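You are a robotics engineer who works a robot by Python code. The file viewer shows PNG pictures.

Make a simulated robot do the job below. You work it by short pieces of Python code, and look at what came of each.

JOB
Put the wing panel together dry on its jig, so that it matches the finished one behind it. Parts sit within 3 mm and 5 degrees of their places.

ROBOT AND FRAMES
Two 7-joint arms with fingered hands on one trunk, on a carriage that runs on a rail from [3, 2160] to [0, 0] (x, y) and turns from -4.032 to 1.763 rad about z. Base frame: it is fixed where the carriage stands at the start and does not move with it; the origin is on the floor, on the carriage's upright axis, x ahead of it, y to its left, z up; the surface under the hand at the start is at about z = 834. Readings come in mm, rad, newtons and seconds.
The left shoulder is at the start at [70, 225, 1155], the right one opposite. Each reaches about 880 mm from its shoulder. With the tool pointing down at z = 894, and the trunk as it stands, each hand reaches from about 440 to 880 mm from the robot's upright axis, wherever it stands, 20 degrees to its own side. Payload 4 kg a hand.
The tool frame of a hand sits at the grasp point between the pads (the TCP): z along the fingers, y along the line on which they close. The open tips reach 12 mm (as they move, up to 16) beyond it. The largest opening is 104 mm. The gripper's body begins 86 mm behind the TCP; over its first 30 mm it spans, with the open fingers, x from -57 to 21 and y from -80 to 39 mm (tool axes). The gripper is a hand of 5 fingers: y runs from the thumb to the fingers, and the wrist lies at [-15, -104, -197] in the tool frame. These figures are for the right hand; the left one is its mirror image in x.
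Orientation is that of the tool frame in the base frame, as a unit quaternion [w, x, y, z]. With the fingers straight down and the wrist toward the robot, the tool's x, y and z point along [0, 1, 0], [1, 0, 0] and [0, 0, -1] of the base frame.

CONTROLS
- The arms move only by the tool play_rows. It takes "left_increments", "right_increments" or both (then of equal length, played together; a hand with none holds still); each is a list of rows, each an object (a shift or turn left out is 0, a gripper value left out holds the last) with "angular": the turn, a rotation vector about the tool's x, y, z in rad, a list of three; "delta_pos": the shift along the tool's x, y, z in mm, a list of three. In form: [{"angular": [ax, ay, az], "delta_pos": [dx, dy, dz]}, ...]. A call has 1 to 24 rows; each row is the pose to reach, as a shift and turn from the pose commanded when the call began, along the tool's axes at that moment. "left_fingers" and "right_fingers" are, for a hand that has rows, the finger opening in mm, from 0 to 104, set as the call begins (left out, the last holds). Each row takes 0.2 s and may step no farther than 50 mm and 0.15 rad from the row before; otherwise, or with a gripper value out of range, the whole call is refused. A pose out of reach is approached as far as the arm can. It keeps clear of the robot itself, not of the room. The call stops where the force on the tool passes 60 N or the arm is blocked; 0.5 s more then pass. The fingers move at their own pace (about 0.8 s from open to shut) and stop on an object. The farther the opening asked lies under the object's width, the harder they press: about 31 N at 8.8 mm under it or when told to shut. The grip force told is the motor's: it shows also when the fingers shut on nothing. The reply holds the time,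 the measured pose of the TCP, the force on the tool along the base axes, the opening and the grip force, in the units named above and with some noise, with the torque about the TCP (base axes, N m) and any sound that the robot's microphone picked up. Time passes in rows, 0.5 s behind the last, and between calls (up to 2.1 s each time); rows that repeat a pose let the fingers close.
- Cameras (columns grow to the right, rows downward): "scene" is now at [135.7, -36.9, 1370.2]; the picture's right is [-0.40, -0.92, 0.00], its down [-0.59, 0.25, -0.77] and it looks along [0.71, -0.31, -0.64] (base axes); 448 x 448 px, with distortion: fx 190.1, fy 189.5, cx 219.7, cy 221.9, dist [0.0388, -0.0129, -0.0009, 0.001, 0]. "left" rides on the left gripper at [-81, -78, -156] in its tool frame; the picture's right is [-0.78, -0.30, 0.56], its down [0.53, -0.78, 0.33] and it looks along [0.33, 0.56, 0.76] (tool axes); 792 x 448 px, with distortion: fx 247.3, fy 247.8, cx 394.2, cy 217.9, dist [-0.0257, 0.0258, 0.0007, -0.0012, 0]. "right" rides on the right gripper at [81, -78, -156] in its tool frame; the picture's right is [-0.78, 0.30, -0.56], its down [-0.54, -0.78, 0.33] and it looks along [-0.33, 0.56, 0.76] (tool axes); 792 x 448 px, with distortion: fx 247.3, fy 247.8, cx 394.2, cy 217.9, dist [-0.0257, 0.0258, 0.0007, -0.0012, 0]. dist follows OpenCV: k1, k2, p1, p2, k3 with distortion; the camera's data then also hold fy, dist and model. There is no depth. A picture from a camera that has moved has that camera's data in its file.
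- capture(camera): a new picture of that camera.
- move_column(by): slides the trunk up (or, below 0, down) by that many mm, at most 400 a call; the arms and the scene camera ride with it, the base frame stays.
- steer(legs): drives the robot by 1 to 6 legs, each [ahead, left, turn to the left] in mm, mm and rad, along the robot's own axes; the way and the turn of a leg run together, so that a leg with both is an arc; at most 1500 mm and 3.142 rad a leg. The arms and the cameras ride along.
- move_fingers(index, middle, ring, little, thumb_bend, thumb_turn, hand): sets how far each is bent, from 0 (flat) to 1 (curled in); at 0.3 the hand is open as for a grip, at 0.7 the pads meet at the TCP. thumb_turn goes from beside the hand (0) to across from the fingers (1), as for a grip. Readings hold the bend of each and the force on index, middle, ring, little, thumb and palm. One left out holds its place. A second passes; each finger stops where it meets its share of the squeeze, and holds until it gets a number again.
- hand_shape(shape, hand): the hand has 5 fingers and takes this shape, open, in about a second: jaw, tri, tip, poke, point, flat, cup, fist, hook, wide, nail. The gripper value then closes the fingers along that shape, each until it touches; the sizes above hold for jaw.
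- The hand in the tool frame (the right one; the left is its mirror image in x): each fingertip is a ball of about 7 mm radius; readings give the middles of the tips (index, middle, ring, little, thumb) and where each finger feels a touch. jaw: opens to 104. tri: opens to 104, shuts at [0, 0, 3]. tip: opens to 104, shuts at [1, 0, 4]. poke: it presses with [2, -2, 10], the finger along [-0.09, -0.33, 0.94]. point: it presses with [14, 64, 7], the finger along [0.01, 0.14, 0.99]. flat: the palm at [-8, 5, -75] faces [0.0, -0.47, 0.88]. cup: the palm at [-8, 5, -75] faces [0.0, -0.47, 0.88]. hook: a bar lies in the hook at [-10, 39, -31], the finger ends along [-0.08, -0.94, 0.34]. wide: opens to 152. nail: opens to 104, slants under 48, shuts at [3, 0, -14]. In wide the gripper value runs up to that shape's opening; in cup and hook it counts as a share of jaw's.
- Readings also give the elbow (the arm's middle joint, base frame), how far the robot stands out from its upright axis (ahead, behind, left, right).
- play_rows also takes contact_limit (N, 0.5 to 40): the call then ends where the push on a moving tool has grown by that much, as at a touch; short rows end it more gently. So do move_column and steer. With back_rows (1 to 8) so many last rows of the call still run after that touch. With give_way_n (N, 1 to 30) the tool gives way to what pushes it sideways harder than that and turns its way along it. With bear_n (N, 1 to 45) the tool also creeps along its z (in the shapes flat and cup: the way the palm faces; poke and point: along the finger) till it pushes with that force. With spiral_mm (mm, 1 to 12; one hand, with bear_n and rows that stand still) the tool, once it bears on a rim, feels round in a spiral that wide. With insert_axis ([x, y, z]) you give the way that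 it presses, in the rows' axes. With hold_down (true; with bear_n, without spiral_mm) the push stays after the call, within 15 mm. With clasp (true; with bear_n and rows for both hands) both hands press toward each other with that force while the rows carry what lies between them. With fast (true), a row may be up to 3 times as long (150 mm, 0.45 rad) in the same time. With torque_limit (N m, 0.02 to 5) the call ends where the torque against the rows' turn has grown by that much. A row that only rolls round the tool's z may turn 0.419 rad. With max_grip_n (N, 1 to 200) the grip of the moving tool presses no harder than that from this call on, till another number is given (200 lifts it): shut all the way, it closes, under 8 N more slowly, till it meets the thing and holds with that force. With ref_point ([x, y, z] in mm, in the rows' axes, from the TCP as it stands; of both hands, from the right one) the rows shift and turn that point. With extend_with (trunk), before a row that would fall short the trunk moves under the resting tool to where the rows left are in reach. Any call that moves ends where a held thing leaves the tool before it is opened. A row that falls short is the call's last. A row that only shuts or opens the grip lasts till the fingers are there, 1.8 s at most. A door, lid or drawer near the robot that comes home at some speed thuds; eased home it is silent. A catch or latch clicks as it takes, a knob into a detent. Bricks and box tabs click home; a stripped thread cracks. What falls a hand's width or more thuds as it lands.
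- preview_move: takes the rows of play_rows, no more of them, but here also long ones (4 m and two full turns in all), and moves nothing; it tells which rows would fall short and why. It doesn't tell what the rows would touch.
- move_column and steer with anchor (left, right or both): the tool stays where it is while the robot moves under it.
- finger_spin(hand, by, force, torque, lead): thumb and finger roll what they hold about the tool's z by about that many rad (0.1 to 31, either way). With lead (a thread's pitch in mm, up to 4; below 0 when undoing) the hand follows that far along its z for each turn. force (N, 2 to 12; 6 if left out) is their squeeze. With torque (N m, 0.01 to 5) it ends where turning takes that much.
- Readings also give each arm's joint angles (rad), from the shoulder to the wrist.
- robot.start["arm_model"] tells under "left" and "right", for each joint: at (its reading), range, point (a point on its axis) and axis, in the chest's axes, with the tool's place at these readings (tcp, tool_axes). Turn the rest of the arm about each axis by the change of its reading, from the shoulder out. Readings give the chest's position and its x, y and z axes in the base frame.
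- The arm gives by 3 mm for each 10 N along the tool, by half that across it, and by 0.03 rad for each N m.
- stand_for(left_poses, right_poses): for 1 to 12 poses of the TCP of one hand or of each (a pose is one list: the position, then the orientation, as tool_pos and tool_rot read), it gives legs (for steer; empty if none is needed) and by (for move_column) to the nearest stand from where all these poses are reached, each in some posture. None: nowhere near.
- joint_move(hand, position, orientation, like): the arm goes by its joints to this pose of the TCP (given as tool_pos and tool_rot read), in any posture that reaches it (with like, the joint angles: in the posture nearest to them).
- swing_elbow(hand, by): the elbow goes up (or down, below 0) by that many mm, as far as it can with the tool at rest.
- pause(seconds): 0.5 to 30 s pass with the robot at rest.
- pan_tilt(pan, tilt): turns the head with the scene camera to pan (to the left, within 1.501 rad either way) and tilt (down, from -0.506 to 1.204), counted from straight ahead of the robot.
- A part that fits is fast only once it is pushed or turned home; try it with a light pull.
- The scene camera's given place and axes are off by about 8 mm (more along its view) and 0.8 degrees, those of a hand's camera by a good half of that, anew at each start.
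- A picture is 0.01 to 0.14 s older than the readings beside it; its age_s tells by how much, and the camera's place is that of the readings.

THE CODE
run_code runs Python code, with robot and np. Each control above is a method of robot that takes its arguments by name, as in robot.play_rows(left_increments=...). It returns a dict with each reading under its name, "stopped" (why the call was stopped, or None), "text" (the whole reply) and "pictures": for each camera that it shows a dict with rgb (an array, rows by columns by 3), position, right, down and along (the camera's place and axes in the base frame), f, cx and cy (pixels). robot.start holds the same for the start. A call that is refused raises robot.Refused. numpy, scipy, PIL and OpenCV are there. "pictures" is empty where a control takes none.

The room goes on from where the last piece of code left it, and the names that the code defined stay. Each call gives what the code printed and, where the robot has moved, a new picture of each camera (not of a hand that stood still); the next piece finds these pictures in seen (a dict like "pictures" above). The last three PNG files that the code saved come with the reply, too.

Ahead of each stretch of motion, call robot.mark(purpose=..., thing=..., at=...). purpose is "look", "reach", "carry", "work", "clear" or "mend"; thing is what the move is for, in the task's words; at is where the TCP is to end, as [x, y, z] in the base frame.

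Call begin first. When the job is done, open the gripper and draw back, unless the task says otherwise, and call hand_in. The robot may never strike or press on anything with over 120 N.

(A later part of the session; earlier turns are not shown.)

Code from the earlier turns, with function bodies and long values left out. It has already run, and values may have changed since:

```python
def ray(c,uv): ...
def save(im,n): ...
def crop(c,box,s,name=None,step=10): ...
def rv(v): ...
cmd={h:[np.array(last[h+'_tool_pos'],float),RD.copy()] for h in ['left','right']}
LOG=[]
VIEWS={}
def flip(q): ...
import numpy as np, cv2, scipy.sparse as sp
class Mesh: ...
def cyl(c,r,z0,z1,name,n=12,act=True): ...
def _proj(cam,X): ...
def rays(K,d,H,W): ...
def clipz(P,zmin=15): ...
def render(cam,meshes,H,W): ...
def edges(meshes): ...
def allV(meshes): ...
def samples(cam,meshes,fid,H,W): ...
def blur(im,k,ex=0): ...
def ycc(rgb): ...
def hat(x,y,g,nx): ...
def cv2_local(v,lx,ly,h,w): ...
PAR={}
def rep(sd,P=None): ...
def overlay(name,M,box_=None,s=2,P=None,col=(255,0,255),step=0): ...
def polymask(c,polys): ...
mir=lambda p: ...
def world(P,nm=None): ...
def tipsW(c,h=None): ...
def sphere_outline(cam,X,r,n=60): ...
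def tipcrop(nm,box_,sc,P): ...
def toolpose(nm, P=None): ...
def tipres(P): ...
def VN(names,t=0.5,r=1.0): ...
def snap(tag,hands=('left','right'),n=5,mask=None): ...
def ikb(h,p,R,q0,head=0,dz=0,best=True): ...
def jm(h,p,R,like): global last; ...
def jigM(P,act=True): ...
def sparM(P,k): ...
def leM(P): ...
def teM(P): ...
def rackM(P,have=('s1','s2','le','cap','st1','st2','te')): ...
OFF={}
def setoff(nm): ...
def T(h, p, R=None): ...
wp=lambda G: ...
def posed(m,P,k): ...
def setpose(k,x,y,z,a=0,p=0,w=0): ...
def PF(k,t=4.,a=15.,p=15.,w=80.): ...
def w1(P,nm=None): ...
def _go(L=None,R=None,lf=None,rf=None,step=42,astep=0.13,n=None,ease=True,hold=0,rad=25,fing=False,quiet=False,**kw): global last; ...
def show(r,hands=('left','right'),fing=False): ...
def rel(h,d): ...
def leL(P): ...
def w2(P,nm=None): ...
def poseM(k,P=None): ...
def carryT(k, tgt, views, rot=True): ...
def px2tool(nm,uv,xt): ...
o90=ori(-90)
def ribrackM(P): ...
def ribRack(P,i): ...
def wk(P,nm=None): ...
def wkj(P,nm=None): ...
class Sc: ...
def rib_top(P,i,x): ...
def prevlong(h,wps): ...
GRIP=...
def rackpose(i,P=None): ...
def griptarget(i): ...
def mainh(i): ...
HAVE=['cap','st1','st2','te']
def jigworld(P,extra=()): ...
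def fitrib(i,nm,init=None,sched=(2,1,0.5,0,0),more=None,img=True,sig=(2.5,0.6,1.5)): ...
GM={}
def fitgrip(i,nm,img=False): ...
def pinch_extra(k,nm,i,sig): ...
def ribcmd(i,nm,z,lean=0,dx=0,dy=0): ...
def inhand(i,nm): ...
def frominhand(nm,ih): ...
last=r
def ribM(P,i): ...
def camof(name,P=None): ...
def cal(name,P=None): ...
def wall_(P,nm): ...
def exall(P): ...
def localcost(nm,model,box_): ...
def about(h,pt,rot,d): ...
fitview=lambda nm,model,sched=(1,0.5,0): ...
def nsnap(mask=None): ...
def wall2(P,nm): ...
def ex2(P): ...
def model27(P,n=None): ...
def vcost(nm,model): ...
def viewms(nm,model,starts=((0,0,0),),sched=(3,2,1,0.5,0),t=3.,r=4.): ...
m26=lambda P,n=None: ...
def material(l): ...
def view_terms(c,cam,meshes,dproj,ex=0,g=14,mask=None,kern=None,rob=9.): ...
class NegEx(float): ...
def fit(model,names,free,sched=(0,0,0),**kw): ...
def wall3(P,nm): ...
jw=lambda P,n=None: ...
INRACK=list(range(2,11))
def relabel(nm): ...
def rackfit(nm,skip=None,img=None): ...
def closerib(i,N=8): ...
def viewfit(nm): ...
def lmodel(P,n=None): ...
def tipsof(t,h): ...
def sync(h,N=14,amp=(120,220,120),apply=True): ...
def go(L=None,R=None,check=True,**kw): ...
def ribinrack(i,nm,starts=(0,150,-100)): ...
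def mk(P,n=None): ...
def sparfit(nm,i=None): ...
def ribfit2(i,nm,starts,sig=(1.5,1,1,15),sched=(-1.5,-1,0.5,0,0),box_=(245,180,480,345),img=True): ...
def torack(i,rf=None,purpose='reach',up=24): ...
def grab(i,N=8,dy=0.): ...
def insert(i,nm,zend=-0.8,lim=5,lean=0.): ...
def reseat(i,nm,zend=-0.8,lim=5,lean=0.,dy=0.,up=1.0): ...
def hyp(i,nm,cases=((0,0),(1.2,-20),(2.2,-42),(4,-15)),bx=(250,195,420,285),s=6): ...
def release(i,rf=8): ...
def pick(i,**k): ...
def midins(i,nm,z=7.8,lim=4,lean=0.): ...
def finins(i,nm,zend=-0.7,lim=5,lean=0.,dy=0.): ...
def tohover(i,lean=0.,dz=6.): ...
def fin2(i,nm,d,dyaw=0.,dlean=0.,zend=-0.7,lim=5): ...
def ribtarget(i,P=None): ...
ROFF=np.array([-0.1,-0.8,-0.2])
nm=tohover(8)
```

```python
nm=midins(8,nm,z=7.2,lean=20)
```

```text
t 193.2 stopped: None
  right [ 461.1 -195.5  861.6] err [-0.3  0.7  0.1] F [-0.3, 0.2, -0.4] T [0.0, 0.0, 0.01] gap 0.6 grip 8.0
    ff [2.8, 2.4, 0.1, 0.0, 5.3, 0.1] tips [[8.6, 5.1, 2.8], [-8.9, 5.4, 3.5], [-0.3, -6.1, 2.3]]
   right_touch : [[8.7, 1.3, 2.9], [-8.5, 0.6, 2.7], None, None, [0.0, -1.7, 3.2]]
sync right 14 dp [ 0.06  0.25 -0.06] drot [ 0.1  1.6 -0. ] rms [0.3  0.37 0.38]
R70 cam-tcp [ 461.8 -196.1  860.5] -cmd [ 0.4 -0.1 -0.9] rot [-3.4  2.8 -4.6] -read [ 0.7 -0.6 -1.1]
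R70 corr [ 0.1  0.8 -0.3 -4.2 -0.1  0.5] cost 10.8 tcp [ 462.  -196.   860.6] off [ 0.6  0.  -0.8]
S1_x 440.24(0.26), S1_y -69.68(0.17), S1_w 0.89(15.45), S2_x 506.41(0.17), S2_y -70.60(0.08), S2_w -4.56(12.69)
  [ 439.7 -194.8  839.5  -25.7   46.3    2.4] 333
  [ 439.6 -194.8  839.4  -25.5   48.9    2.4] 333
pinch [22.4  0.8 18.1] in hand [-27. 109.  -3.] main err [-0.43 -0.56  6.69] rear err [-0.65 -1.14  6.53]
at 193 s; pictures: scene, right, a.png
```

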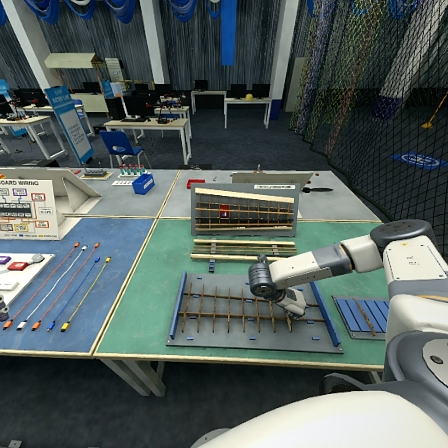

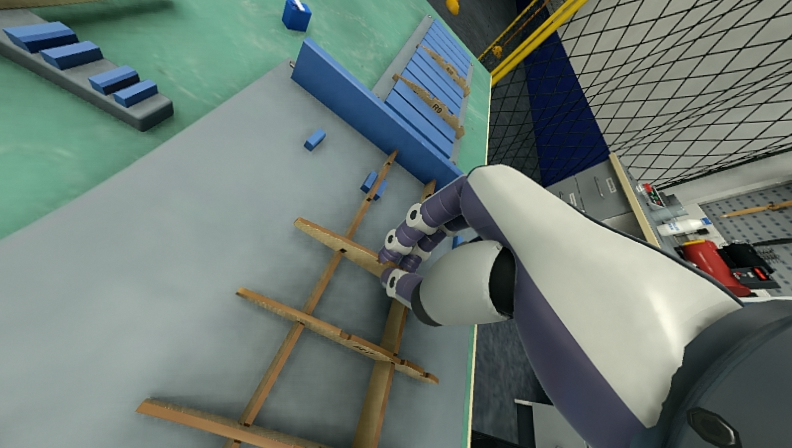

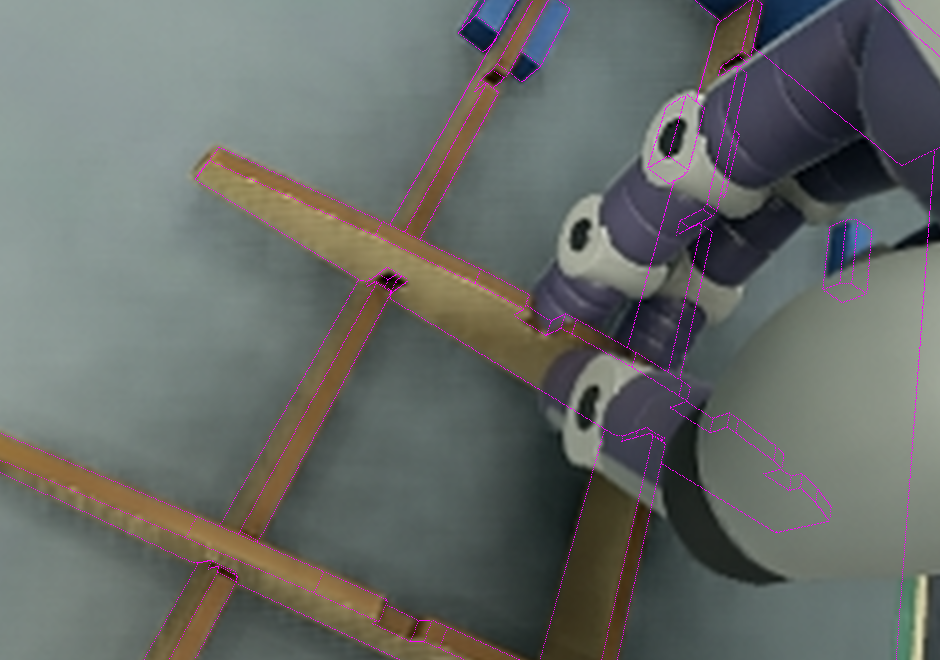

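```python
nm,ok=fin2(8,nm,(0.5,0.95),dyaw=12,dlean=-30,zend=-1.0); print(ok)
GRIP[9]=(20.5,17.9); GRIP[10]=(19.5,17.8)
if ok:
    nm,ims=release(8); save(np.vstack(ims),'b.png'); nm=torack(9)
```

```text
t 194.9 stopped: None
  right [ 460.9 -194.8  853.4] err [-1.   0.2 -0.3] F [0.0, 0.4, -0.8] T [-0.05, -0.01, -0.04] gap 0.0 grip 8.2
    ff [2.2, 2.0, 0.2, 0.1, 4.2, 0.0] tips [[9.3, 3.5, 4.9], [-8.9, 5.4, 3.5], [0.3, -3.5, 0.6]]
   right_touch : [[8.3, 0.5, 3.2], [-9.0, 1.5, 1.8], None, None, [-0.3, -1.1, 2.4]]
sync right 14 dp [-0.42 -0.08  0.05] drot [-0.5  1.1 -0.5] rms [0.44 0.46 0.55]
R71 cam-tcp [ 461.5 -195.3  852.5] -cmd [-0.  -0.1 -1.3] rot [-0.6  0.2  1. ] -read [ 0.6 -0.5 -0.9]
R71 corr [ 0.4  0.1 -0.2 -5.3 -3.3  3.9] cost 13.3 tcp [ 462.7 -196.3  852.5] off [ 1.2 -1.2 -1.2]
S1_x 440.59(0.27), S1_y -69.69(0.47), S1_w 5.64(14.96), S2_x 506.71(0.17), S2_y -70.69(0.08), S2_w 0.53(12.60)
[ 440.8 -194.7  834.9   35.6   82.1  -42. ] 84 main [ 0.1 -0.7  2.1] rear [-0.2  2.2  4.6] pinch [22.8 -0.6 14.2]
[ 440.6 -195.7  832.7    7.9   90.7    0. ] 78 main [ 0.1 -1.7 -0.1] rear [-0.  -0.3 -0.1] pinch [22.4  1.4 17.1]
pinch excess -1.4
True
sync right 14 dp [-0.07 -0.04 -0.16] drot [-0.2 -1.3  0.5] rms [0.46 0.44 0.6 ]
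R72 cam-tcp [ 461.6 -195.2  852.4] -cmd [ 0.2 -0.1 -1.7] rot [-0.2  1.3  0.5] -read [ 0.6 -0.4 -1. ]
R72 corr [ 1.  -0.  -0.2 -4.8 -1.9  3. ] cost 12.6 tcp [ 463.2 -196.2  852.6] off [ 1.8 -1.  -1.5]
S1_x 440.69(0.28), S1_y -69.66(0.48), S1_w -0.17(15.59), S2_x 506.76(0.18), S2_y -70.56(0.08), S2_w -3.42(12.99)
[ 441.  -195.3  834.9   35.6  -32.   -42. ] 70 main [ 0.2 -0.4  2.2] rear [-0.   2.6  4.6] pinch [22.8 -1.6 14. ]
[ 440.4 -196.3  832.7   13.2  -16.1    0. ] 62 main [-0.1 -1.6 -0. ] rear [-0.2  0.1 -0. ] pinch [22.9  0.1 17.2]
t 198.8 stopped: None
  right [ 462.4 -461.1  869.2] err [ 0.2  0.  -1.6] F [-0.2, -0.9, -0.6] T [0.0, -0.01, 0.03] gap 8.3 grip 0.1
sync right 14 dp [-0.25  0.02 -0.21] drot [ 0.6 -0.8  0.6] rms [0.35 0.47 0.55]
R73 cam-tcp [ 462.8 -461.3  870.1] -cmd [ 0.8 -0.2 -0.4] rot [-0.1 -3.1 -2.3] -read [ 0.4 -0.2  0.9]
R73 corr [-0.1  1.  -1.6 -0.5 -0.6  0.6] cost 8.6 tcp [ 462.8 -460.4  868.5] off [ 0.8  0.7 -2.1]
grip target [ 462.1 -461.9  847.6]
at 199 s; pictures: scene, right, b.png, a.png
```

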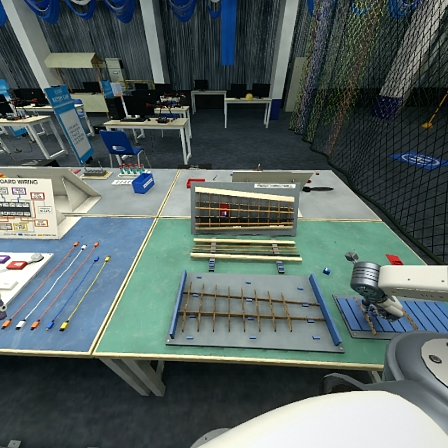

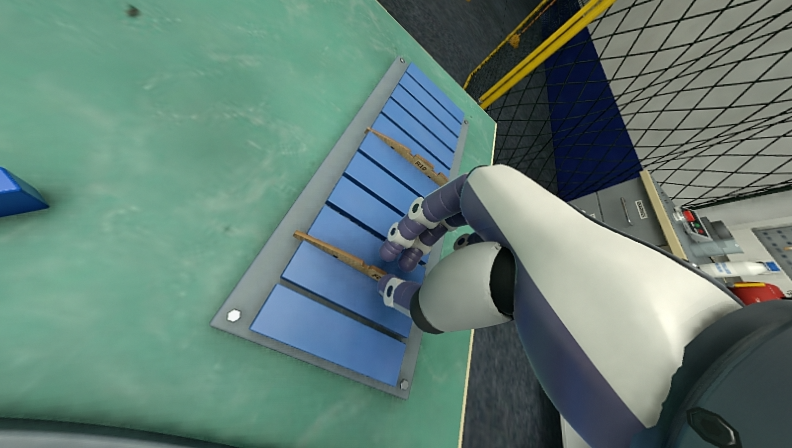

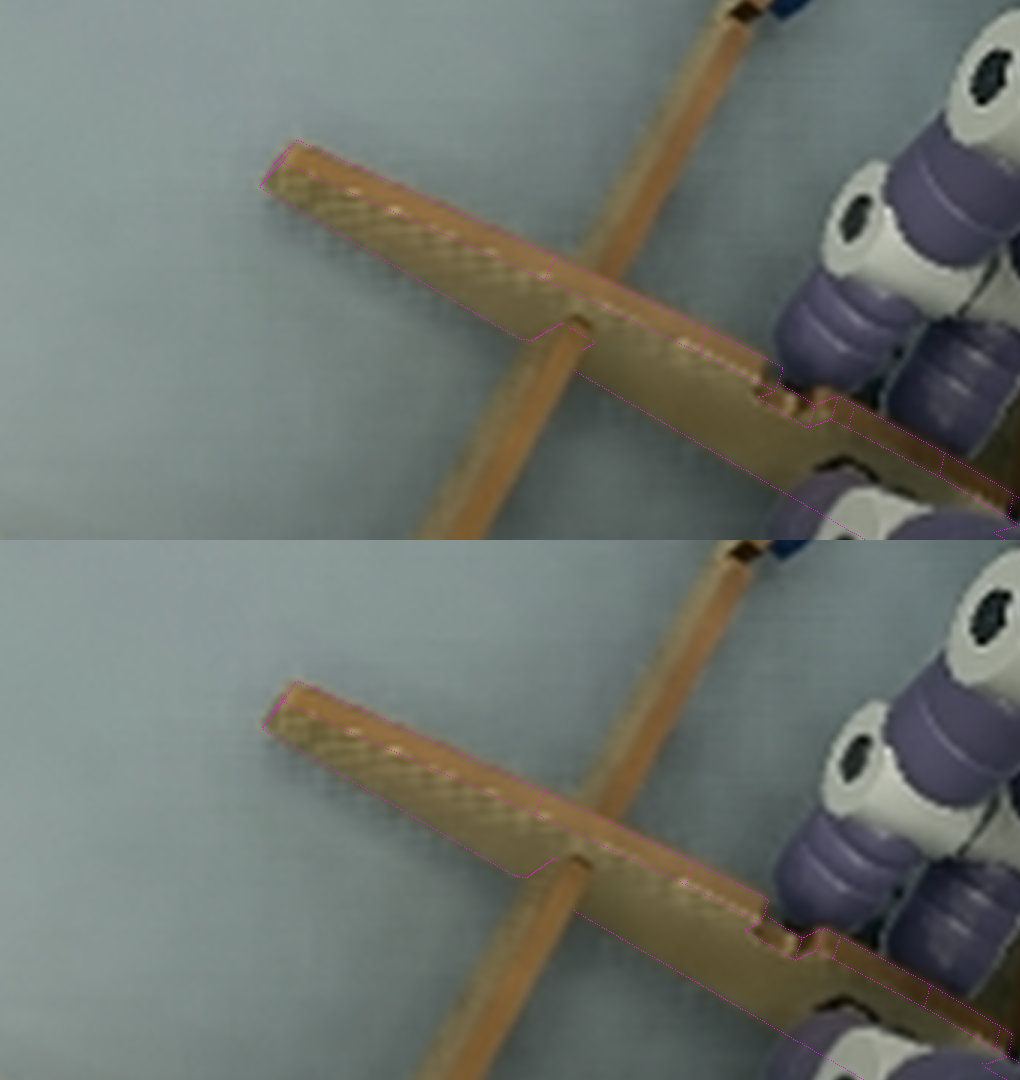

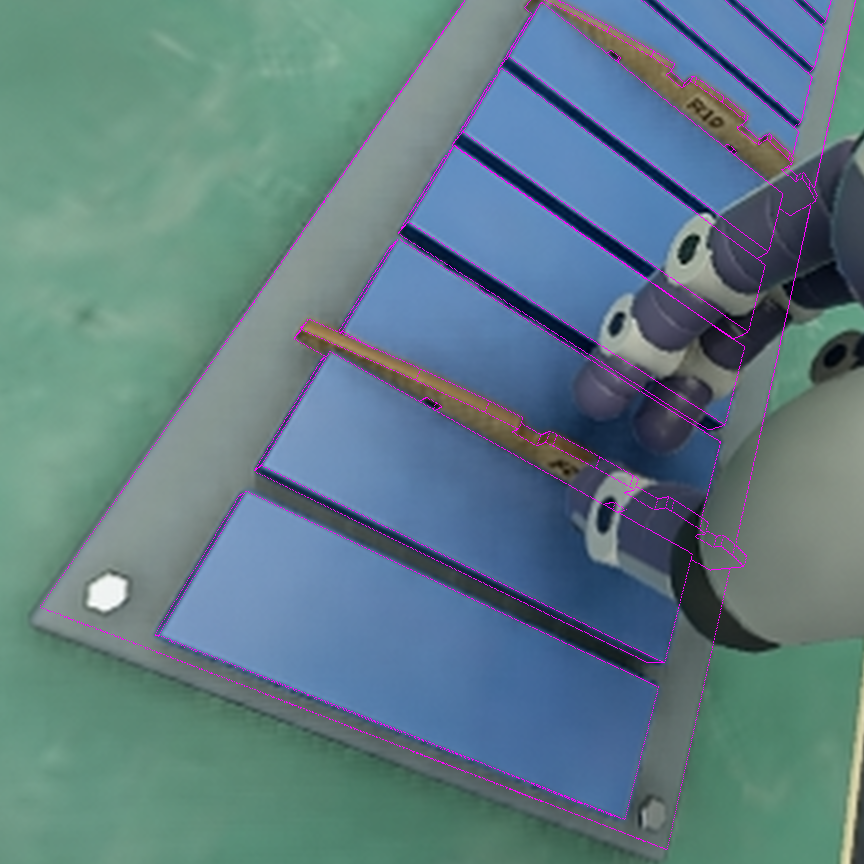

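```python
def ribsfit(nm,ids,extra=()):
    c=VIEWS[nm]; full=c['mask']; m=full.copy(); cv2.line(m,(255,198),(470,330),0,30); c['mask']=m
    for j in ids:
        k='B%d'%j; best=None; tg,yw=ribtarget(j)
        for p_ in (-60,0,60):
            setpose(k,tg[0],tg[1]+p_*0.008,tg[2],yw,p_,0)
            sd=fit(jw,[nm],{k+'_x':1,k+'_y':.8,k+'_a':12,k+'_p':100},sched=(0.5,0,0),neff=100,verbose=False,g=20); c_=vcost(nm,jw); v=[PAR[k+'_'+a] for a in 'xyzapw']
            if best is None or c_<best[0]: best=(c_,v)
        setpose(k,*best[1]); print(k,np.round(best[1],1),'nominal y',round(PAR['jy']+(5.5-j)*50,1),round(best[0],2))
    c['mask']=full
ribsfit('R72',[7,6])
PAR['S1_y']=-70.2
nm=pick(9)
```

```text
B7 [ 441.  -146.1  832.7    1.7   -9.2    0. ] nominal y -145.7 10.64
B6 [440.9 -95.5 832.7  -2.9  -0.6   0. ] nominal y -95.7 10.52
sync right 14 dp [ 0.16  0.03 -0.03] drot [-1.  -0.2 -0.2] rms [0.35 0.46 0.56]
t 201.4 stopped: None
  right [ 463.3 -461.7  848.7] err [1.4 0.1 0.5] F [0.02, -0.19, 0.39] T [0.01, -0.03, 0.01] gap 0.0 grip 7.9
    ff [3.8, 2.5, 0.0, 0.0, 6.2, 0.0] tips [[8.9, 7.4, 4.2], [-7.9, 6.6, 4.2], [-0.1, -7.6, 3.4]]
   right_touch : [[9.4, 1.6, 4.2], [-9.2, 1.7, 3.7], None, None, [0.0, -1.1, 3.3]]
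sync right 14 dp [ 0.2  -0.25  0.27] drot [1.6 1.8 0.1] rms [0.31 0.48 0.32]
R74 cam-tcp [ 462.7 -462.3  848.7] -cmd [ 0.6 -0.2  0.2] rot [ 1.4 -6.2 -2.5] -read [-0.6 -0.6 -0. ]
R74 corr [ 0.5  0.4 -0.2 -1.3 -0.5  0.5] cost 8.6 tcp [ 463.3 -462.1  848.5] off [ 1.2 -0.1  0. ]
grip at [21.7 -0.1 18.9] [0.  0.  5.1] top [22.4 21.7 20.7]
t 203.7 stopped: None
  right [ 459.4 -245.1  877.2] err [-1.4  1.2 -0.8] F [0.0, 0.2, -0.3] T [0.0, 0.01, 0.01] gap 0.0 grip 7.6
    ff [4.3, 3.3, 0.0, 0.0, 7.6, 0.0] tips [[9.1, 5.4, 4.0], [-7.9, 6.6, 4.2], [-0.1, -7.6, 3.4]]
   right_touch : [[9.4, 0.5, 3.7], [-8.7, 2.2, 2.9], None, None, [-0.5, -2.1, 2.7]]
sync right 14 dp [ 0.15 -0.07 -0.14] drot [-2.1 -1.4 -0.7] rms [0.35 0.62 0.36]
R75 cam-tcp [ 460.4 -245.8  876.7] -cmd [-0.6  0.5 -1.2] rot [-2.   2.3  2.4] -read [ 1.  -0.7 -0.5]
R75 corr [-0.6 -0.4  0.3  0.4 -4.4  0. ] cost 9.3 tcp [ 460.5 -246.2  876.6] off [-0.5  0.2 -1.2]
S1_x 440.69(0.27), S1_y -70.99(0.19), S1_w 2.15(15.78), S2_x 506.70(0.22), S2_y -70.68(0.07), S2_w -3.05(16.43)
  [ 439.1 -248.   855.5   62.   -18.7    8.2] 340
  [ 439.  -248.   855.5   61.5  -20.1    8.3] 339
  [ 439.  -248.1  855.4   63.1  -19.5    8.2] 337
pinch [21.5  0.7 18.7] in hand [54. 38.  5.] main err [-1.33 -1.99 22.62] rear err [-1.49  1.21 22.17]
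at 204 s; pictures: scene, right, a.png
```

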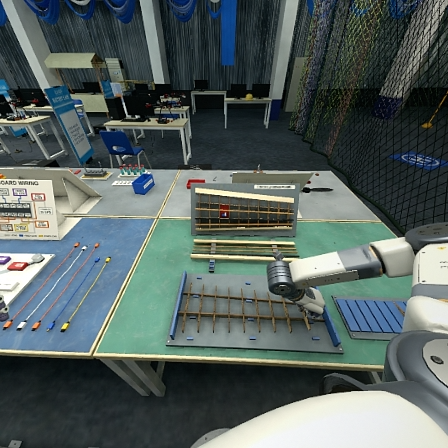

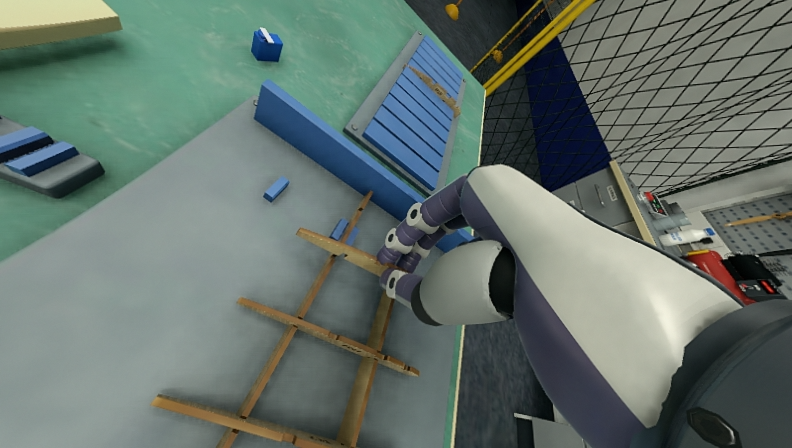

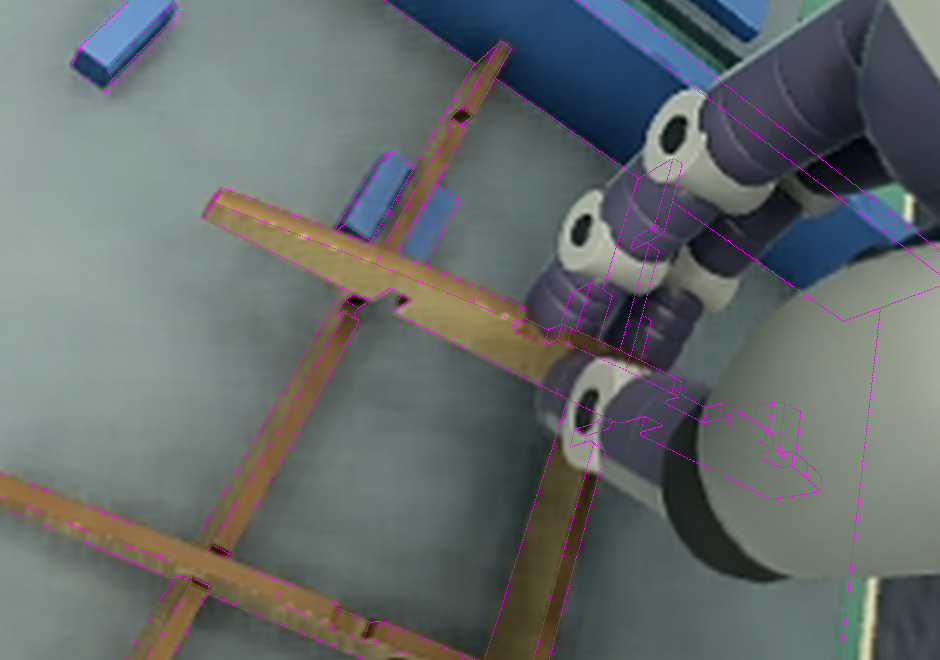

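```python
def ribtarget(i,P=None):
    P=dict(P or PAR); s=(5.5-i)*P['pit']
    p1,R1_=poseM('S1');p2,R2_=poseM('S2')
    a=p1+R1_@[0,s,7]+[0,0,0]; b=p2+R2_@[0,s/np.cos(0.0576),7]+[0,-0.1,0]
    yaw=np.arctan2(b[1]-a[1],b[0]-a[0]); x=(a[0]+b[0]-(P['d0']+P['d1']*1e-3*s))/2
    return np.array([x,a[1],(P['S1_z']+P['S2_z'])/2]),yaw*1e3
JEND=np.array([0.8,-0.3,-0.9])
nm=midins(9,nm,z=7.2,lean=0)
```

```text
t 205.2 stopped: None
  right [ 461.4 -245.9  862.9] err [-0.5 -0.1  0.1] F [-0.6, 0.2, -0.2] T [-0.01, -0.03, 0.02] gap 0.4 grip 8.3
    ff [3.9, 3.7, 0.0, 0.0, 7.6, 0.1] tips [[9.1, 5.4, 4.0], [-8.8, 7.7, 2.6], [-0.1, -7.6, 3.4]]
   right_touch : [[9.4, 1.0, 4.3], [-9.0, 2.1, 3.0], None, None, [0.1, -0.3, 3.4]]
sync right 14 dp [-0.27  0.28 -0.18] drot [ 0.8  1.  -0.4] rms [0.34 0.69 0.4 ]
R76 cam-tcp [ 462.6 -245.7  863.3] -cmd [ 1.  -0.2  0.7] rot [-1.5 -0.5  0.6] -read [1.2 0.2 0.4]
R76 corr [-1.1 -0.6 -1.4  1.9 -9.1  3.8] cost 9.2 tcp [ 463.2 -246.3  861.1] off [ 1.5 -0.8 -1.6]
S1_x 440.97(0.27), S1_y -70.89(0.19), S1_w 2.62(16.14), S2_x 506.70(0.21), S2_y -70.90(0.10), S2_w -7.54(15.75)
  [ 441.8 -246.6  839.5   -1.9   -7.8   -7. ] 386
  [ 441.8 -246.6  839.6   -1.6  -11.1   -7. ] 384
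pinch [21.7  0.7 18.6] in hand [47. 24.  5.] main err [ 1.08 -0.61  6.81] rear err [ 1.36 -0.69  7.21]
at 205 s; pictures: scene, right, a.png
```

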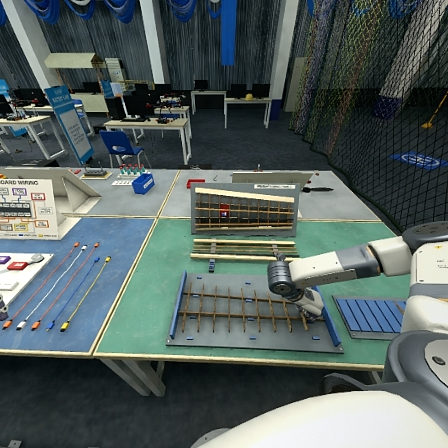

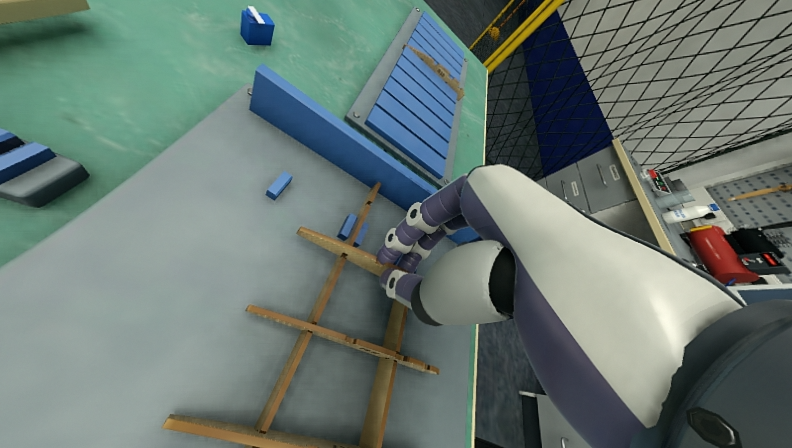

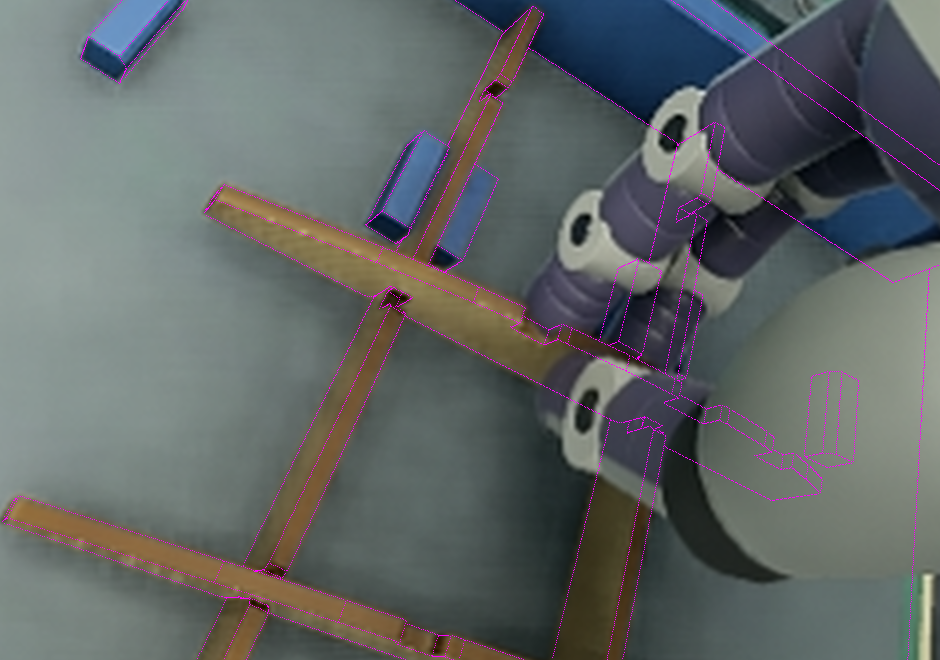

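```python
nm,ok=fin2(9,nm,(-0.7,0.3),dyaw=0,dlean=0,zend=-1.6); print(ok, GM[9])
```

```text
t 207.1 stopped: None
  right [ 461.4 -246.4  853.9] err [ 0.4 -1.2 -0.3] F [0.7, 0.1, 0.8] T [0.04, -0.03, 0.0] gap 0.5 grip 7.8
    ff [4.0, 4.1, 0.0, 0.1, 7.9, 0.0] tips [[9.1, 5.4, 4.0], [-8.8, 7.7, 2.6], [-0.1, -7.6, 3.4]]
   right_touch : [[8.2, 1.1, 3.6], [-9.1, 1.7, 2.6], None, None, [0.0, -1.4, 2.6]]
sync right 14 dp [0.11 0.08 0.05] drot [-0.  -0.8 -0.5] rms [0.34 0.65 0.43]
R77 cam-tcp [ 461.3 -246.8  853.6] -cmd [ 0.2 -1.7 -0.6] rot [-0.9 -1.9  0.4] -read [-0.1 -0.4 -0.3]
R77 corr [ -1.9   1.5  -0.7  -3.3 -12.8   7.8] cost 9.1 tcp [ 462.  -246.5  852.1] off [ 0.9 -1.3 -2.1]
S1_x 441.68(0.28), S1_y -70.69(0.28), S1_w 11.94(16.04), S2_x 507.13(0.20), S2_y -71.08(0.10), S2_w -6.48(15.34)
[ 441.3 -244.8  834.9   12.7  -24.6  -42. ] 67 main [-0.5  1.1  2.1] rear [0.1 2.3 4.5] pinch [21.5 -1.7 13. ]
[ 440.9 -245.6  832.7   -6.6  -20.1    0. ] 60 main [-0.6  0.2 -0.1] rear [ 0.   0.2 -0.1] pinch [21.4 -0.4 16.1]
pinch excess -2.8
True (array([21.687,  0.   , 18.947]), array([0.   , 0.   , 5.114]))
at 207 s; pictures: scene, right, b.png
```

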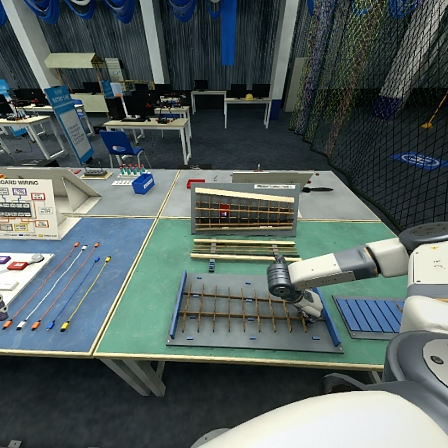

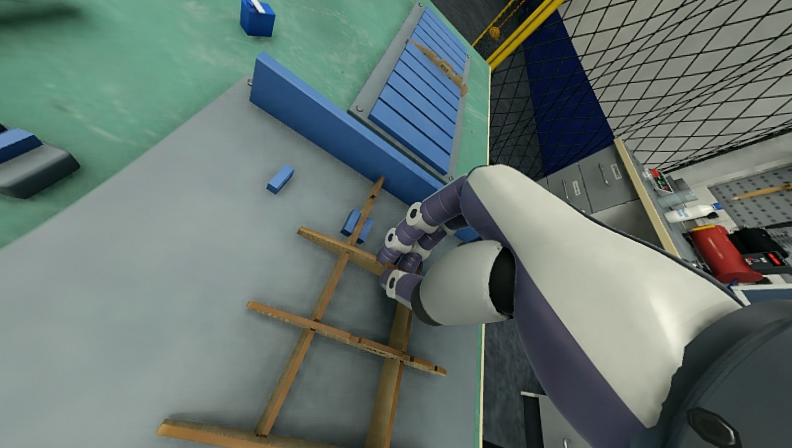

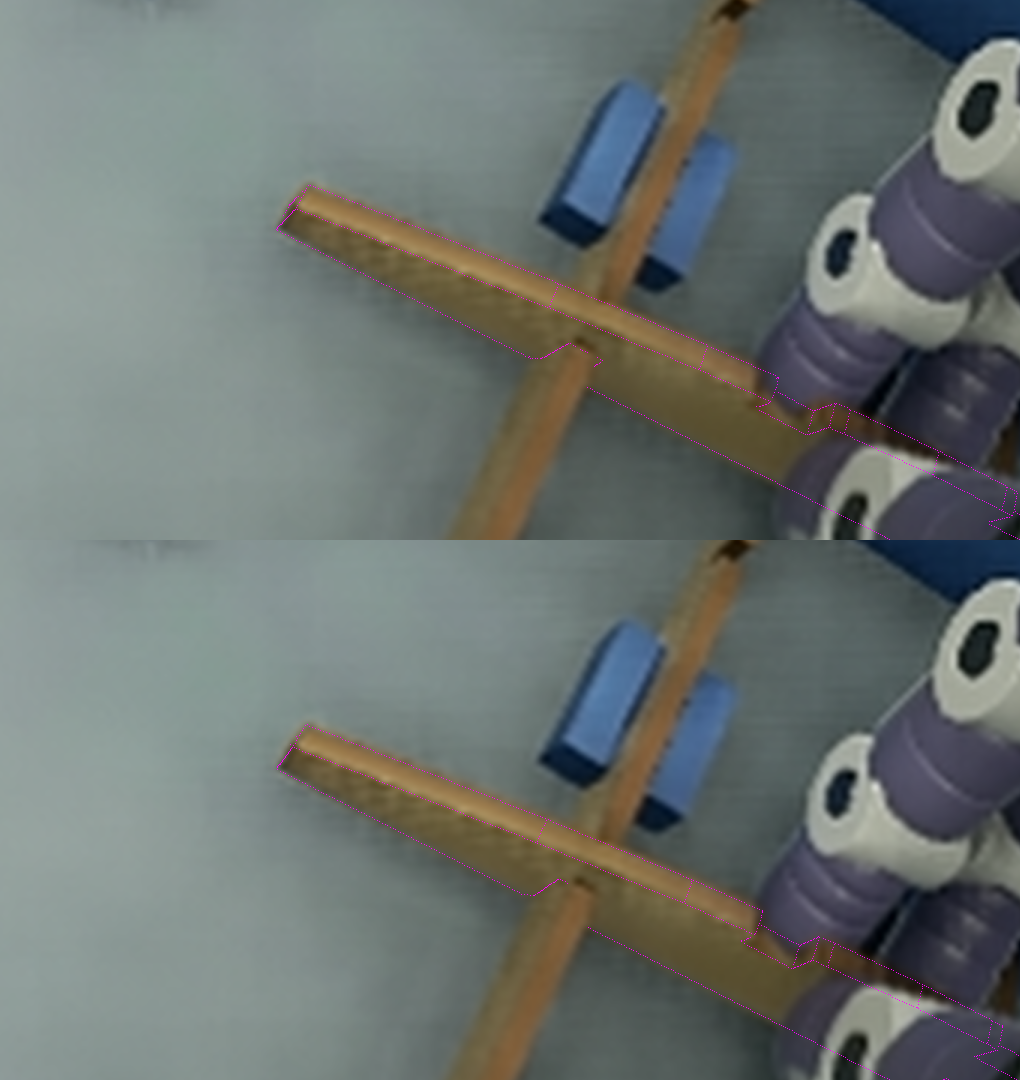

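```python
nm,ims=release(9); save(np.vstack(ims),'b.png')
save(crop(VIEWS['R77'],(365,150,505,310),6),'a.png')
```

```text
sync right 14 dp [0.2  0.18 0.28] drot [0.6 0.1 1.1] rms [0.42 0.37 0.47]
R78 cam-tcp [ 461.  -246.9  854.1] -cmd [-0.2 -2.  -0.9] rot [-1.3 -1.7 -1. ] -read [-0.1 -0.5 -0.3]
R78 corr [ -1.2   1.7  -1.1  -4.6 -10.4   6.5] cost 9.2 tcp [ 462.  -246.4  852.5] off [ 0.7 -1.5 -2.5]
S1_x 441.97(0.28), S1_y -70.36(0.19), S1_w 8.86(16.30), S2_x 507.28(0.20), S2_y -71.09(0.10), S2_w -6.70(15.31)
[ 441.4 -244.7  834.9   10.2  -30.1  -42. ] 81 main [-0.7  0.9  2.1] rear [-0.   2.3  4.5] pinch [21.4 -1.8 13.4]
[ 441.1 -245.8  832.7   -4.4  -25.7    0. ] 72 main [-0.6 -0.3 -0.1] rear [ 0.1  0.2 -0.1] pinch [21.1 -0.3 16.5]
at 208 s; pictures: scene, right, b.png, a.png
```

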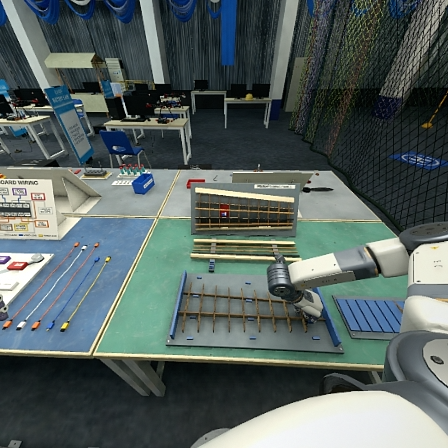

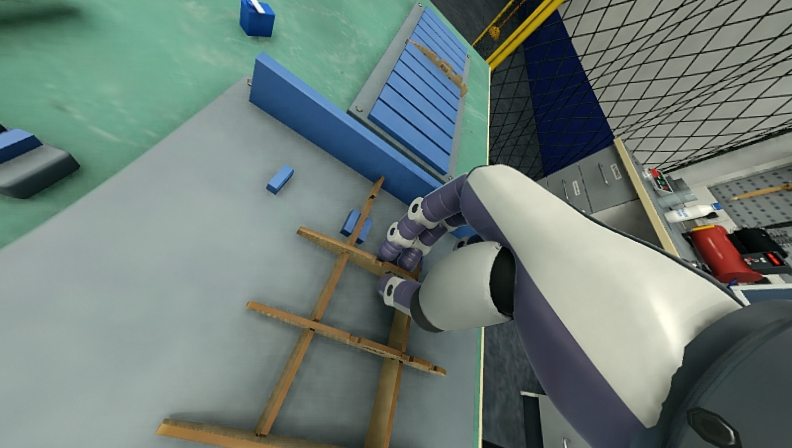

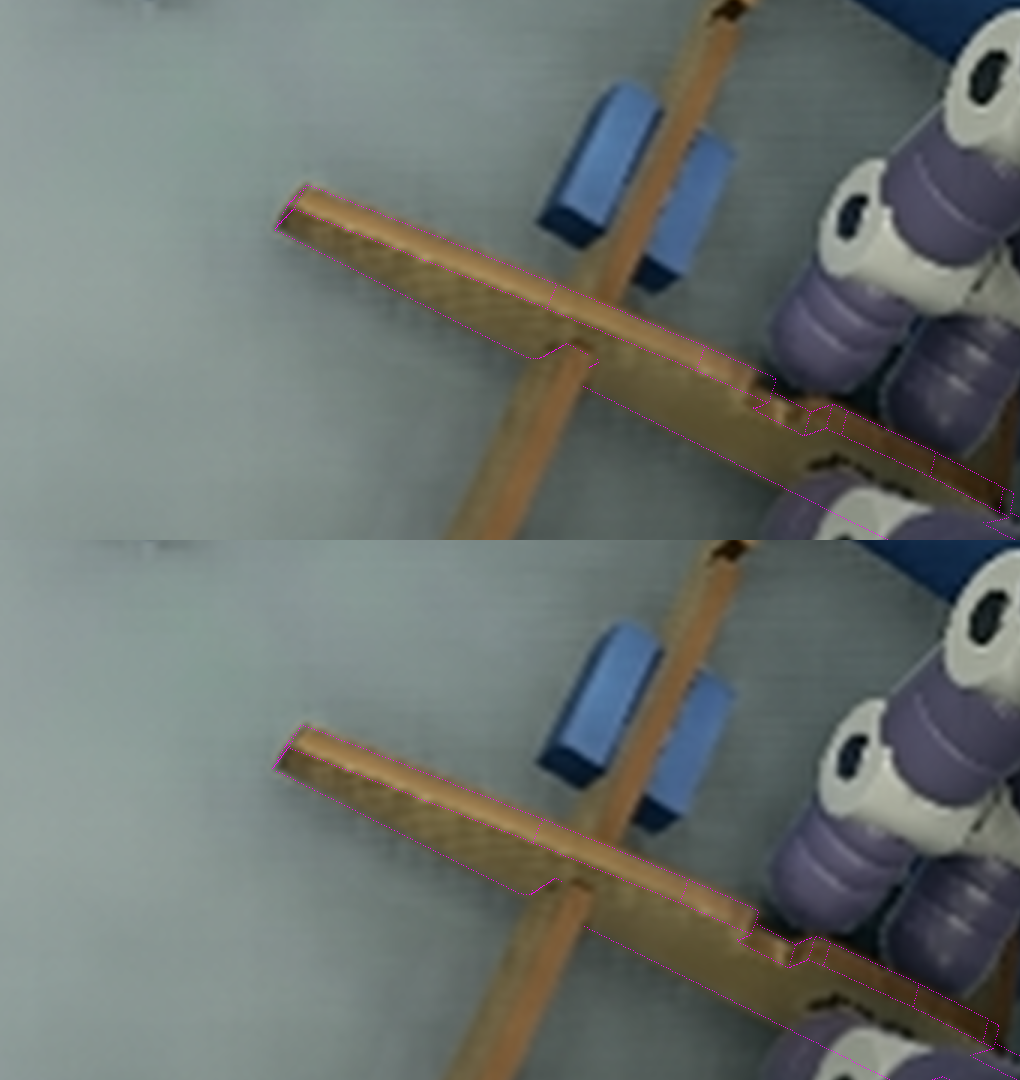

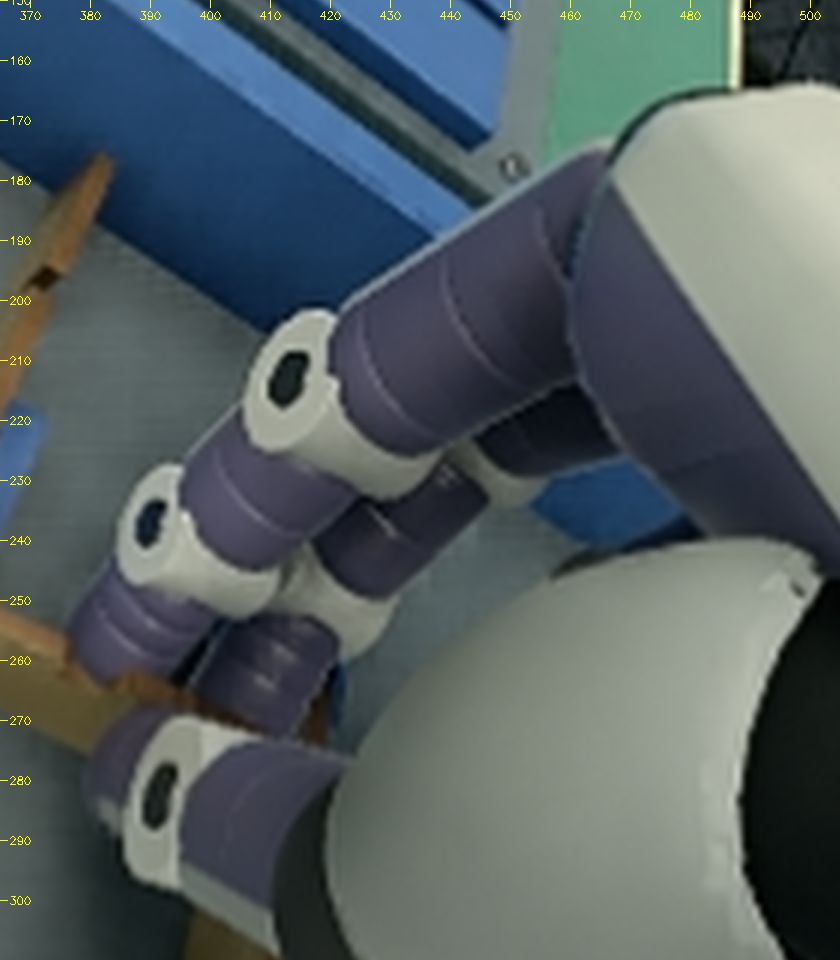

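```python
c=cal('R77'); tp,tR=toolpose('R77')
def ontool(uv,x):
    p,v=ray(c,np.array([uv],float)); p=tR.T@(p-tp); v=tR.T@v[0]; return p+v*(x-p[0])/v[0]
for nm_,uv in [('DIP',(390.3,237.2)),('PIP',(413.2,213)),('TIP',(391.7,282.5))]:
    for x in ((16,18,20,22) if nm_!='TIP' else (8,10,12)): print(nm_,ontool(uv,x).round(1))
for nm_,uv,x in [('DIP rim top',(394,227),18),('DIP rim bot',(387,247.5),18),('PIP rim top',(418,201.5),20),('PIP rim bot',(409,224.5),20),('T rim a',(396,269),10),('T rim b',(388,297),10)]: print(nm_,ontool(uv,x).round(1))
print(last['right_fingertips'])
for v in [k for k in VIEWS if k[0]=='L' or k[0]=='R'][:60]: print(v,end=' ')
for a,kw,rr in LOG:
    if 60<rr['clock']<71: print(rr['clock'],rr['stopped'],rr['right_tool_pos'],rr['right_ft_force'],rr.get('right_touch'),rr['right_finger_gap'])
```

```text
DIP [16.  13.5 -7.7]
DIP [ 18.   10.8 -12.1]
DIP [ 20.    8.1 -16.5]
DIP [ 22.    5.3 -20.9]
PIP [ 16.   25.6 -28.3]
PIP [ 18.   22.5 -32. ]
PIP [ 20.   19.3 -35.8]
PIP [ 22.   16.2 -39.5]
TIP [  8.  -17.3 -14.8]
TIP [ 10.  -18.8 -18.5]
TIP [ 12.  -20.3 -22.2]
DIP rim top [ 18.   19.3 -12. ]
DIP rim bot [ 18.    2.5 -12.8]
PIP rim top [ 20.   28.  -37.1]
PIP rim bot [ 20.   10.8 -35.2]
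T rim a [ 10.   -9.9 -18.4]
T rim b [ 10.  -27.8 -19.6]
[[8.4, 11.6, 3.8], [-9.2, 11.1, 4.6], [-24.9, -7.0, -57.3], [-36.8, -7.8, -63.4], [0.1, -11.6, 3.1]]
R0 L0 R1 L1 L2 R2 R3 L4 R4 L5 R5 L6 R6 L7 R7 L8 R8 L9 R9 L10 R10 L11 R11 L12 R12 L13 R13 R14 R15 R16 R17 R18 R19 R20 R21 R22 R23 R24 R25 R26 R27 R28 R29 R30 R31 R32 R33 R34 R35 R36 R37 R38 R39 R40 R41 R42 R43 R44 R45 R46 62.5 stopped in row 10 (right hand): the force on the tool changed by as much as was asked; the commanded pose now lies on the row's line, as far along as the tool got [470.4, 153.0, 871.4] [0.9, 0.8, 1.7] [[9.2, 1.3, 3.2], [-7.9, -0.2, 3.1], None, None, [-1.3, -2.5, 2.6]] 0.2
64.0 stopped in row 5 (right hand): the force on the tool changed by as much as was asked; the commanded pose now lies on the row's line, as far along as the tool got [468.6, 151.5, 871.0] [2.1, 1.4, 1.1] [[8.4, 1.2, 3.3], [-8.1, -0.4, 2.9], None, None, [-1.4, -3.3, 2.7]] 0.1
65.0 None [468.9, 153.6, 870.4] [2.0, -0.6, 1.2] [[9.6, 1.7, 4.2], [-8.6, 0.3, 3.1], None, None, [-0.9, -2.1, 3.1]] 0.1
67.0 None [469.8, 153.0, 864.3] [2.9, -0.1, 2.0] [[9.2, 1.7, 3.2], [-9.0, 0.2, 3.8], None, None, [-0.8, -1.9, 2.5]] 0.3
67.8 None [469.1, 153.4, 862.8] [0.8, 0.0, 6.5] [[9.2, 1.9, 3.3], [-9.3, -1.3, 2.4], None, None, [-0.5, -3.4, 2.5]] 0.9
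70.1 None [470.2, 151.4, 861.8] [-0.2, -0.7, -0.2] [None, None, None, None, [1.2, -28.0, -11.3]] 6.8
at 208 s; pictures: none, as the robot has not moved
```

```python
names=['R69','R70','R75','R76','R77','R78']
def mk(P,n=None):
    M=jigM(P)+rackM(P,HAVE)+posed(sparM(P,1),P,'S1')+posed(sparM(P,2),P,'S2')+posed(leL(P),P,'LE')+ribrackM(P)
    for i in (5,6,7): M+=posed(ribM(P,i),P,'B%d'%i)
    if n not in('R69','R70'): M+=posed(ribM(P,8),P,'B8')
    return M
mk.perview=True
fulls={}
for v in names:
    c=VIEWS[v]; fulls[v]=c['mask']; m=c['mask'].copy(); cv2.line(m,(285,215),(470,330),0,38); c['mask']=m
PAR0=dict(PAR)
PAR.update({'S1_x':440.8,'S1_w':0,'S2_x':506.9,'S2_w':0})
for v in names:
    for k in VN([v]): PAR[k]=0.
sd=fit(mk,names,VN(names,1.5,0.5),sched=(-2,-1,0.5,0,0),neff=100,verbose=False)
for v in names: print(v,np.round([PAR[k] for k in VN([v])],1),toolpose(v)[0].round(1),round(vcost(v,lambda P,n=None:mk(P,v)),1))
save(overlay('R76',mk(PAR,'R76'),(0,0,500,448),2),'a.png')
for v in names: VIEWS[v]['mask']=fulls[v]
```

```text
R69 [-1.1  0.7 -0.1  0.1  0.7  0.5] [ 461.5 -194.8  878. ] 11.6
R70 [ 0.5  0.3 -0.  -1.2  0.7 -0. ] [ 462.3 -196.1  860.7] 12.3
R75 [ 0.3 -0.3  0.6 -0.8  0.1 -1.1] [ 460.6 -246.1  877.3] 10.7
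R76 [ 0.7 -0.6 -1.   1.2 -0.5  0.5] [ 463.4 -246.2  862.2] 10.1
R77 [0.7 0.8 0.1 0.3 0.3 1.1] [ 462.1 -246.1  853.7] 10.1
R78 [ 0.8  0.9 -0.1  0.3  0.1  1.2] [ 461.9 -246.1  854. ] 10.0
at 208 s; pictures: a.png
```

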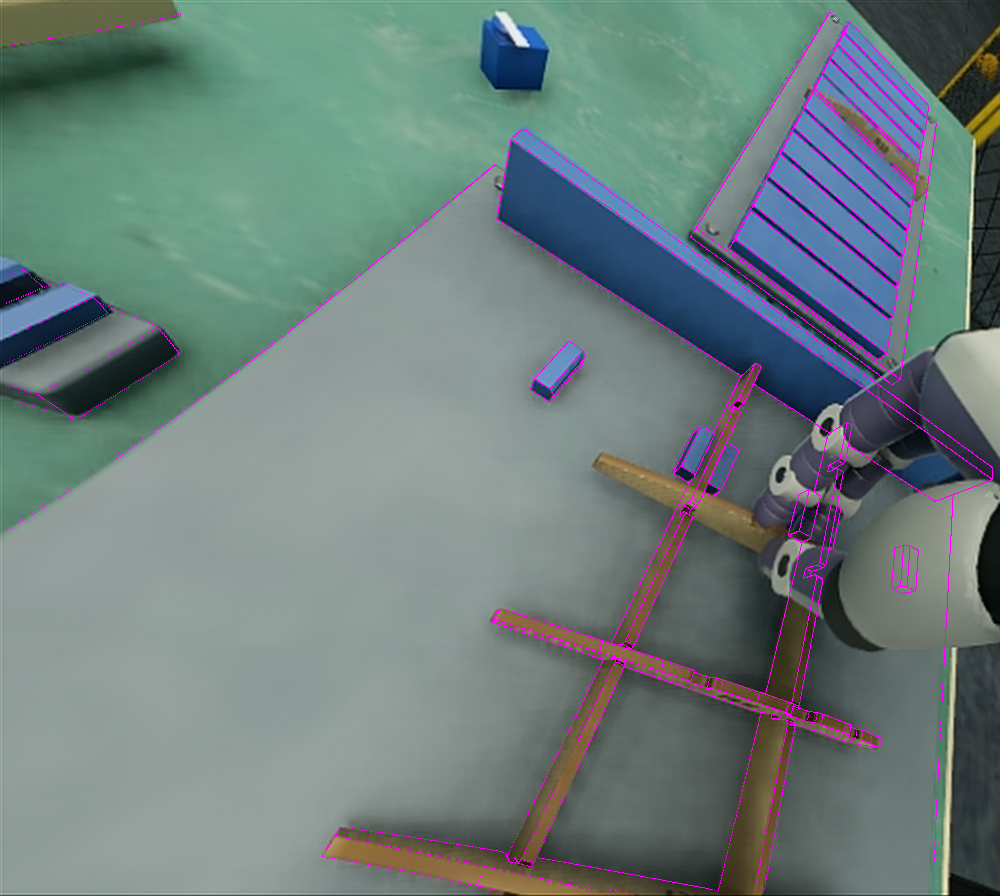

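```python
_jw0=jigworld
def jigworld(P,extra=()): return _jw0(P,extra)+ribrackM(P)
jw=lambda P,n=None: jigworld(P)
def viewfit(nm,cut=True):
    c=VIEWS[nm]; full=c['mask']; m=full.copy()
    if cut: cv2.line(m,(285,215),(470,330),0,38)
    c['mask']=m
    sd=fit(jw,[nm],VN([nm],1.5,0.6),sched=(-2.5,-1.5,-1,0.5,0),neff=100,verbose=False); cost=vcost(nm,jw); c['mask']=full; setoff(nm)
    print(nm,'corr',np.round([PAR[k] for k in sd],1),'cost',round(cost,1),'tcp',toolpose(nm)[0].round(1),'off',OFF['right'][0].round(1)); return cost
def sparfit(nm,i=None):
    c=VIEWS[nm]; full=c['mask']; m=full.copy(); cv2.line(m,(285,215),(470,330),0,30); c['mask']=m
    F={'S1_x':.3,'S1_y':.5,'S1_w':20,'S2_x':.3,'S2_y':.7,'S2_w':20}; F.update(VN([nm],1.5,.6))
    sd=fit(jw,[nm],F,sched=(0.5,0,0),neff=100,verbose=False,g=20); c['mask']=full; setoff(nm); rep({k:v for k,v in sd.items() if k[0]=='S'})
sparfit('R78'); out,ims=hyp(9,'R78',((0,0),)); ribsfit('R78',[8,7])
GRIP[10]=(18.7,17.6); R10R=rv([0.05,0.05,0])@o90
p=cmd['right'][0]; g=rackpose(10)+[18.7,-0.3,17.6]-R10R@[0,-0.7,3.4]-ROFF
robot.mark(purpose='reach',thing='rib R10',at=g.tolist())
r=go(R=[(p+[0,0,24],None),(np.r_[p[0],p[1]-10,897],None),(np.r_[g[0],g[1]+30,891],R10R),(g+[0,0,20],R10R)],step=45,rad=15)
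nm=nsnap(); rackfit(nm,img='a.png'); print(g)
```

```text
S1_x 440.94(0.21), S1_y -70.40(0.17), S1_w 3.75(12.47), S2_x 507.11(0.16), S2_y -71.30(0.08), S2_w 3.08(12.58)
[ 441.  -246.1  832.7   -7.2  -16.4    0. ] 69 main [ 0.4 -0.6 -0.1] rear [ 0.1 -0.1 -0.1] pinch [21.2  0.4 18.1]
B8 [ 441.  -195.9  832.7    2.    -2.8    0. ] nominal y -195.7 9.49
B7 [ 440.8 -145.2  832.7   -8.3   67.4    0. ] nominal y -145.7 9.56
t 211.2 stopped: None
  right [ 456.9 -599.1  868.5] err [-3.4 -1.2  1.2] F [-0.2, 0.5, -0.1] T [-0.02, 0.03, -0.01] gap 7.1 grip 0.1
sync right 14 dp [-0.04 -0.01 -0.15] drot [0.1 0.5 0.3] rms [0.38 0.4  0.46]
R79 cam-tcp [ 457.9 -599.   867.4] -cmd [-2.3 -1.   0.3] rot [-3.8  0.3 -3.6] -read [ 1.   0.1 -1.1]
R79 corr [ 0.5  0.3 -0.3 -1.6  1.6  1.4] cost 10.9 tcp [ 458.3 -599.1  867.4] off [-1.9 -1.2  0.3]
[ 460.329 -597.935  847.323]
at 211 s; pictures: scene, right, a.png
```

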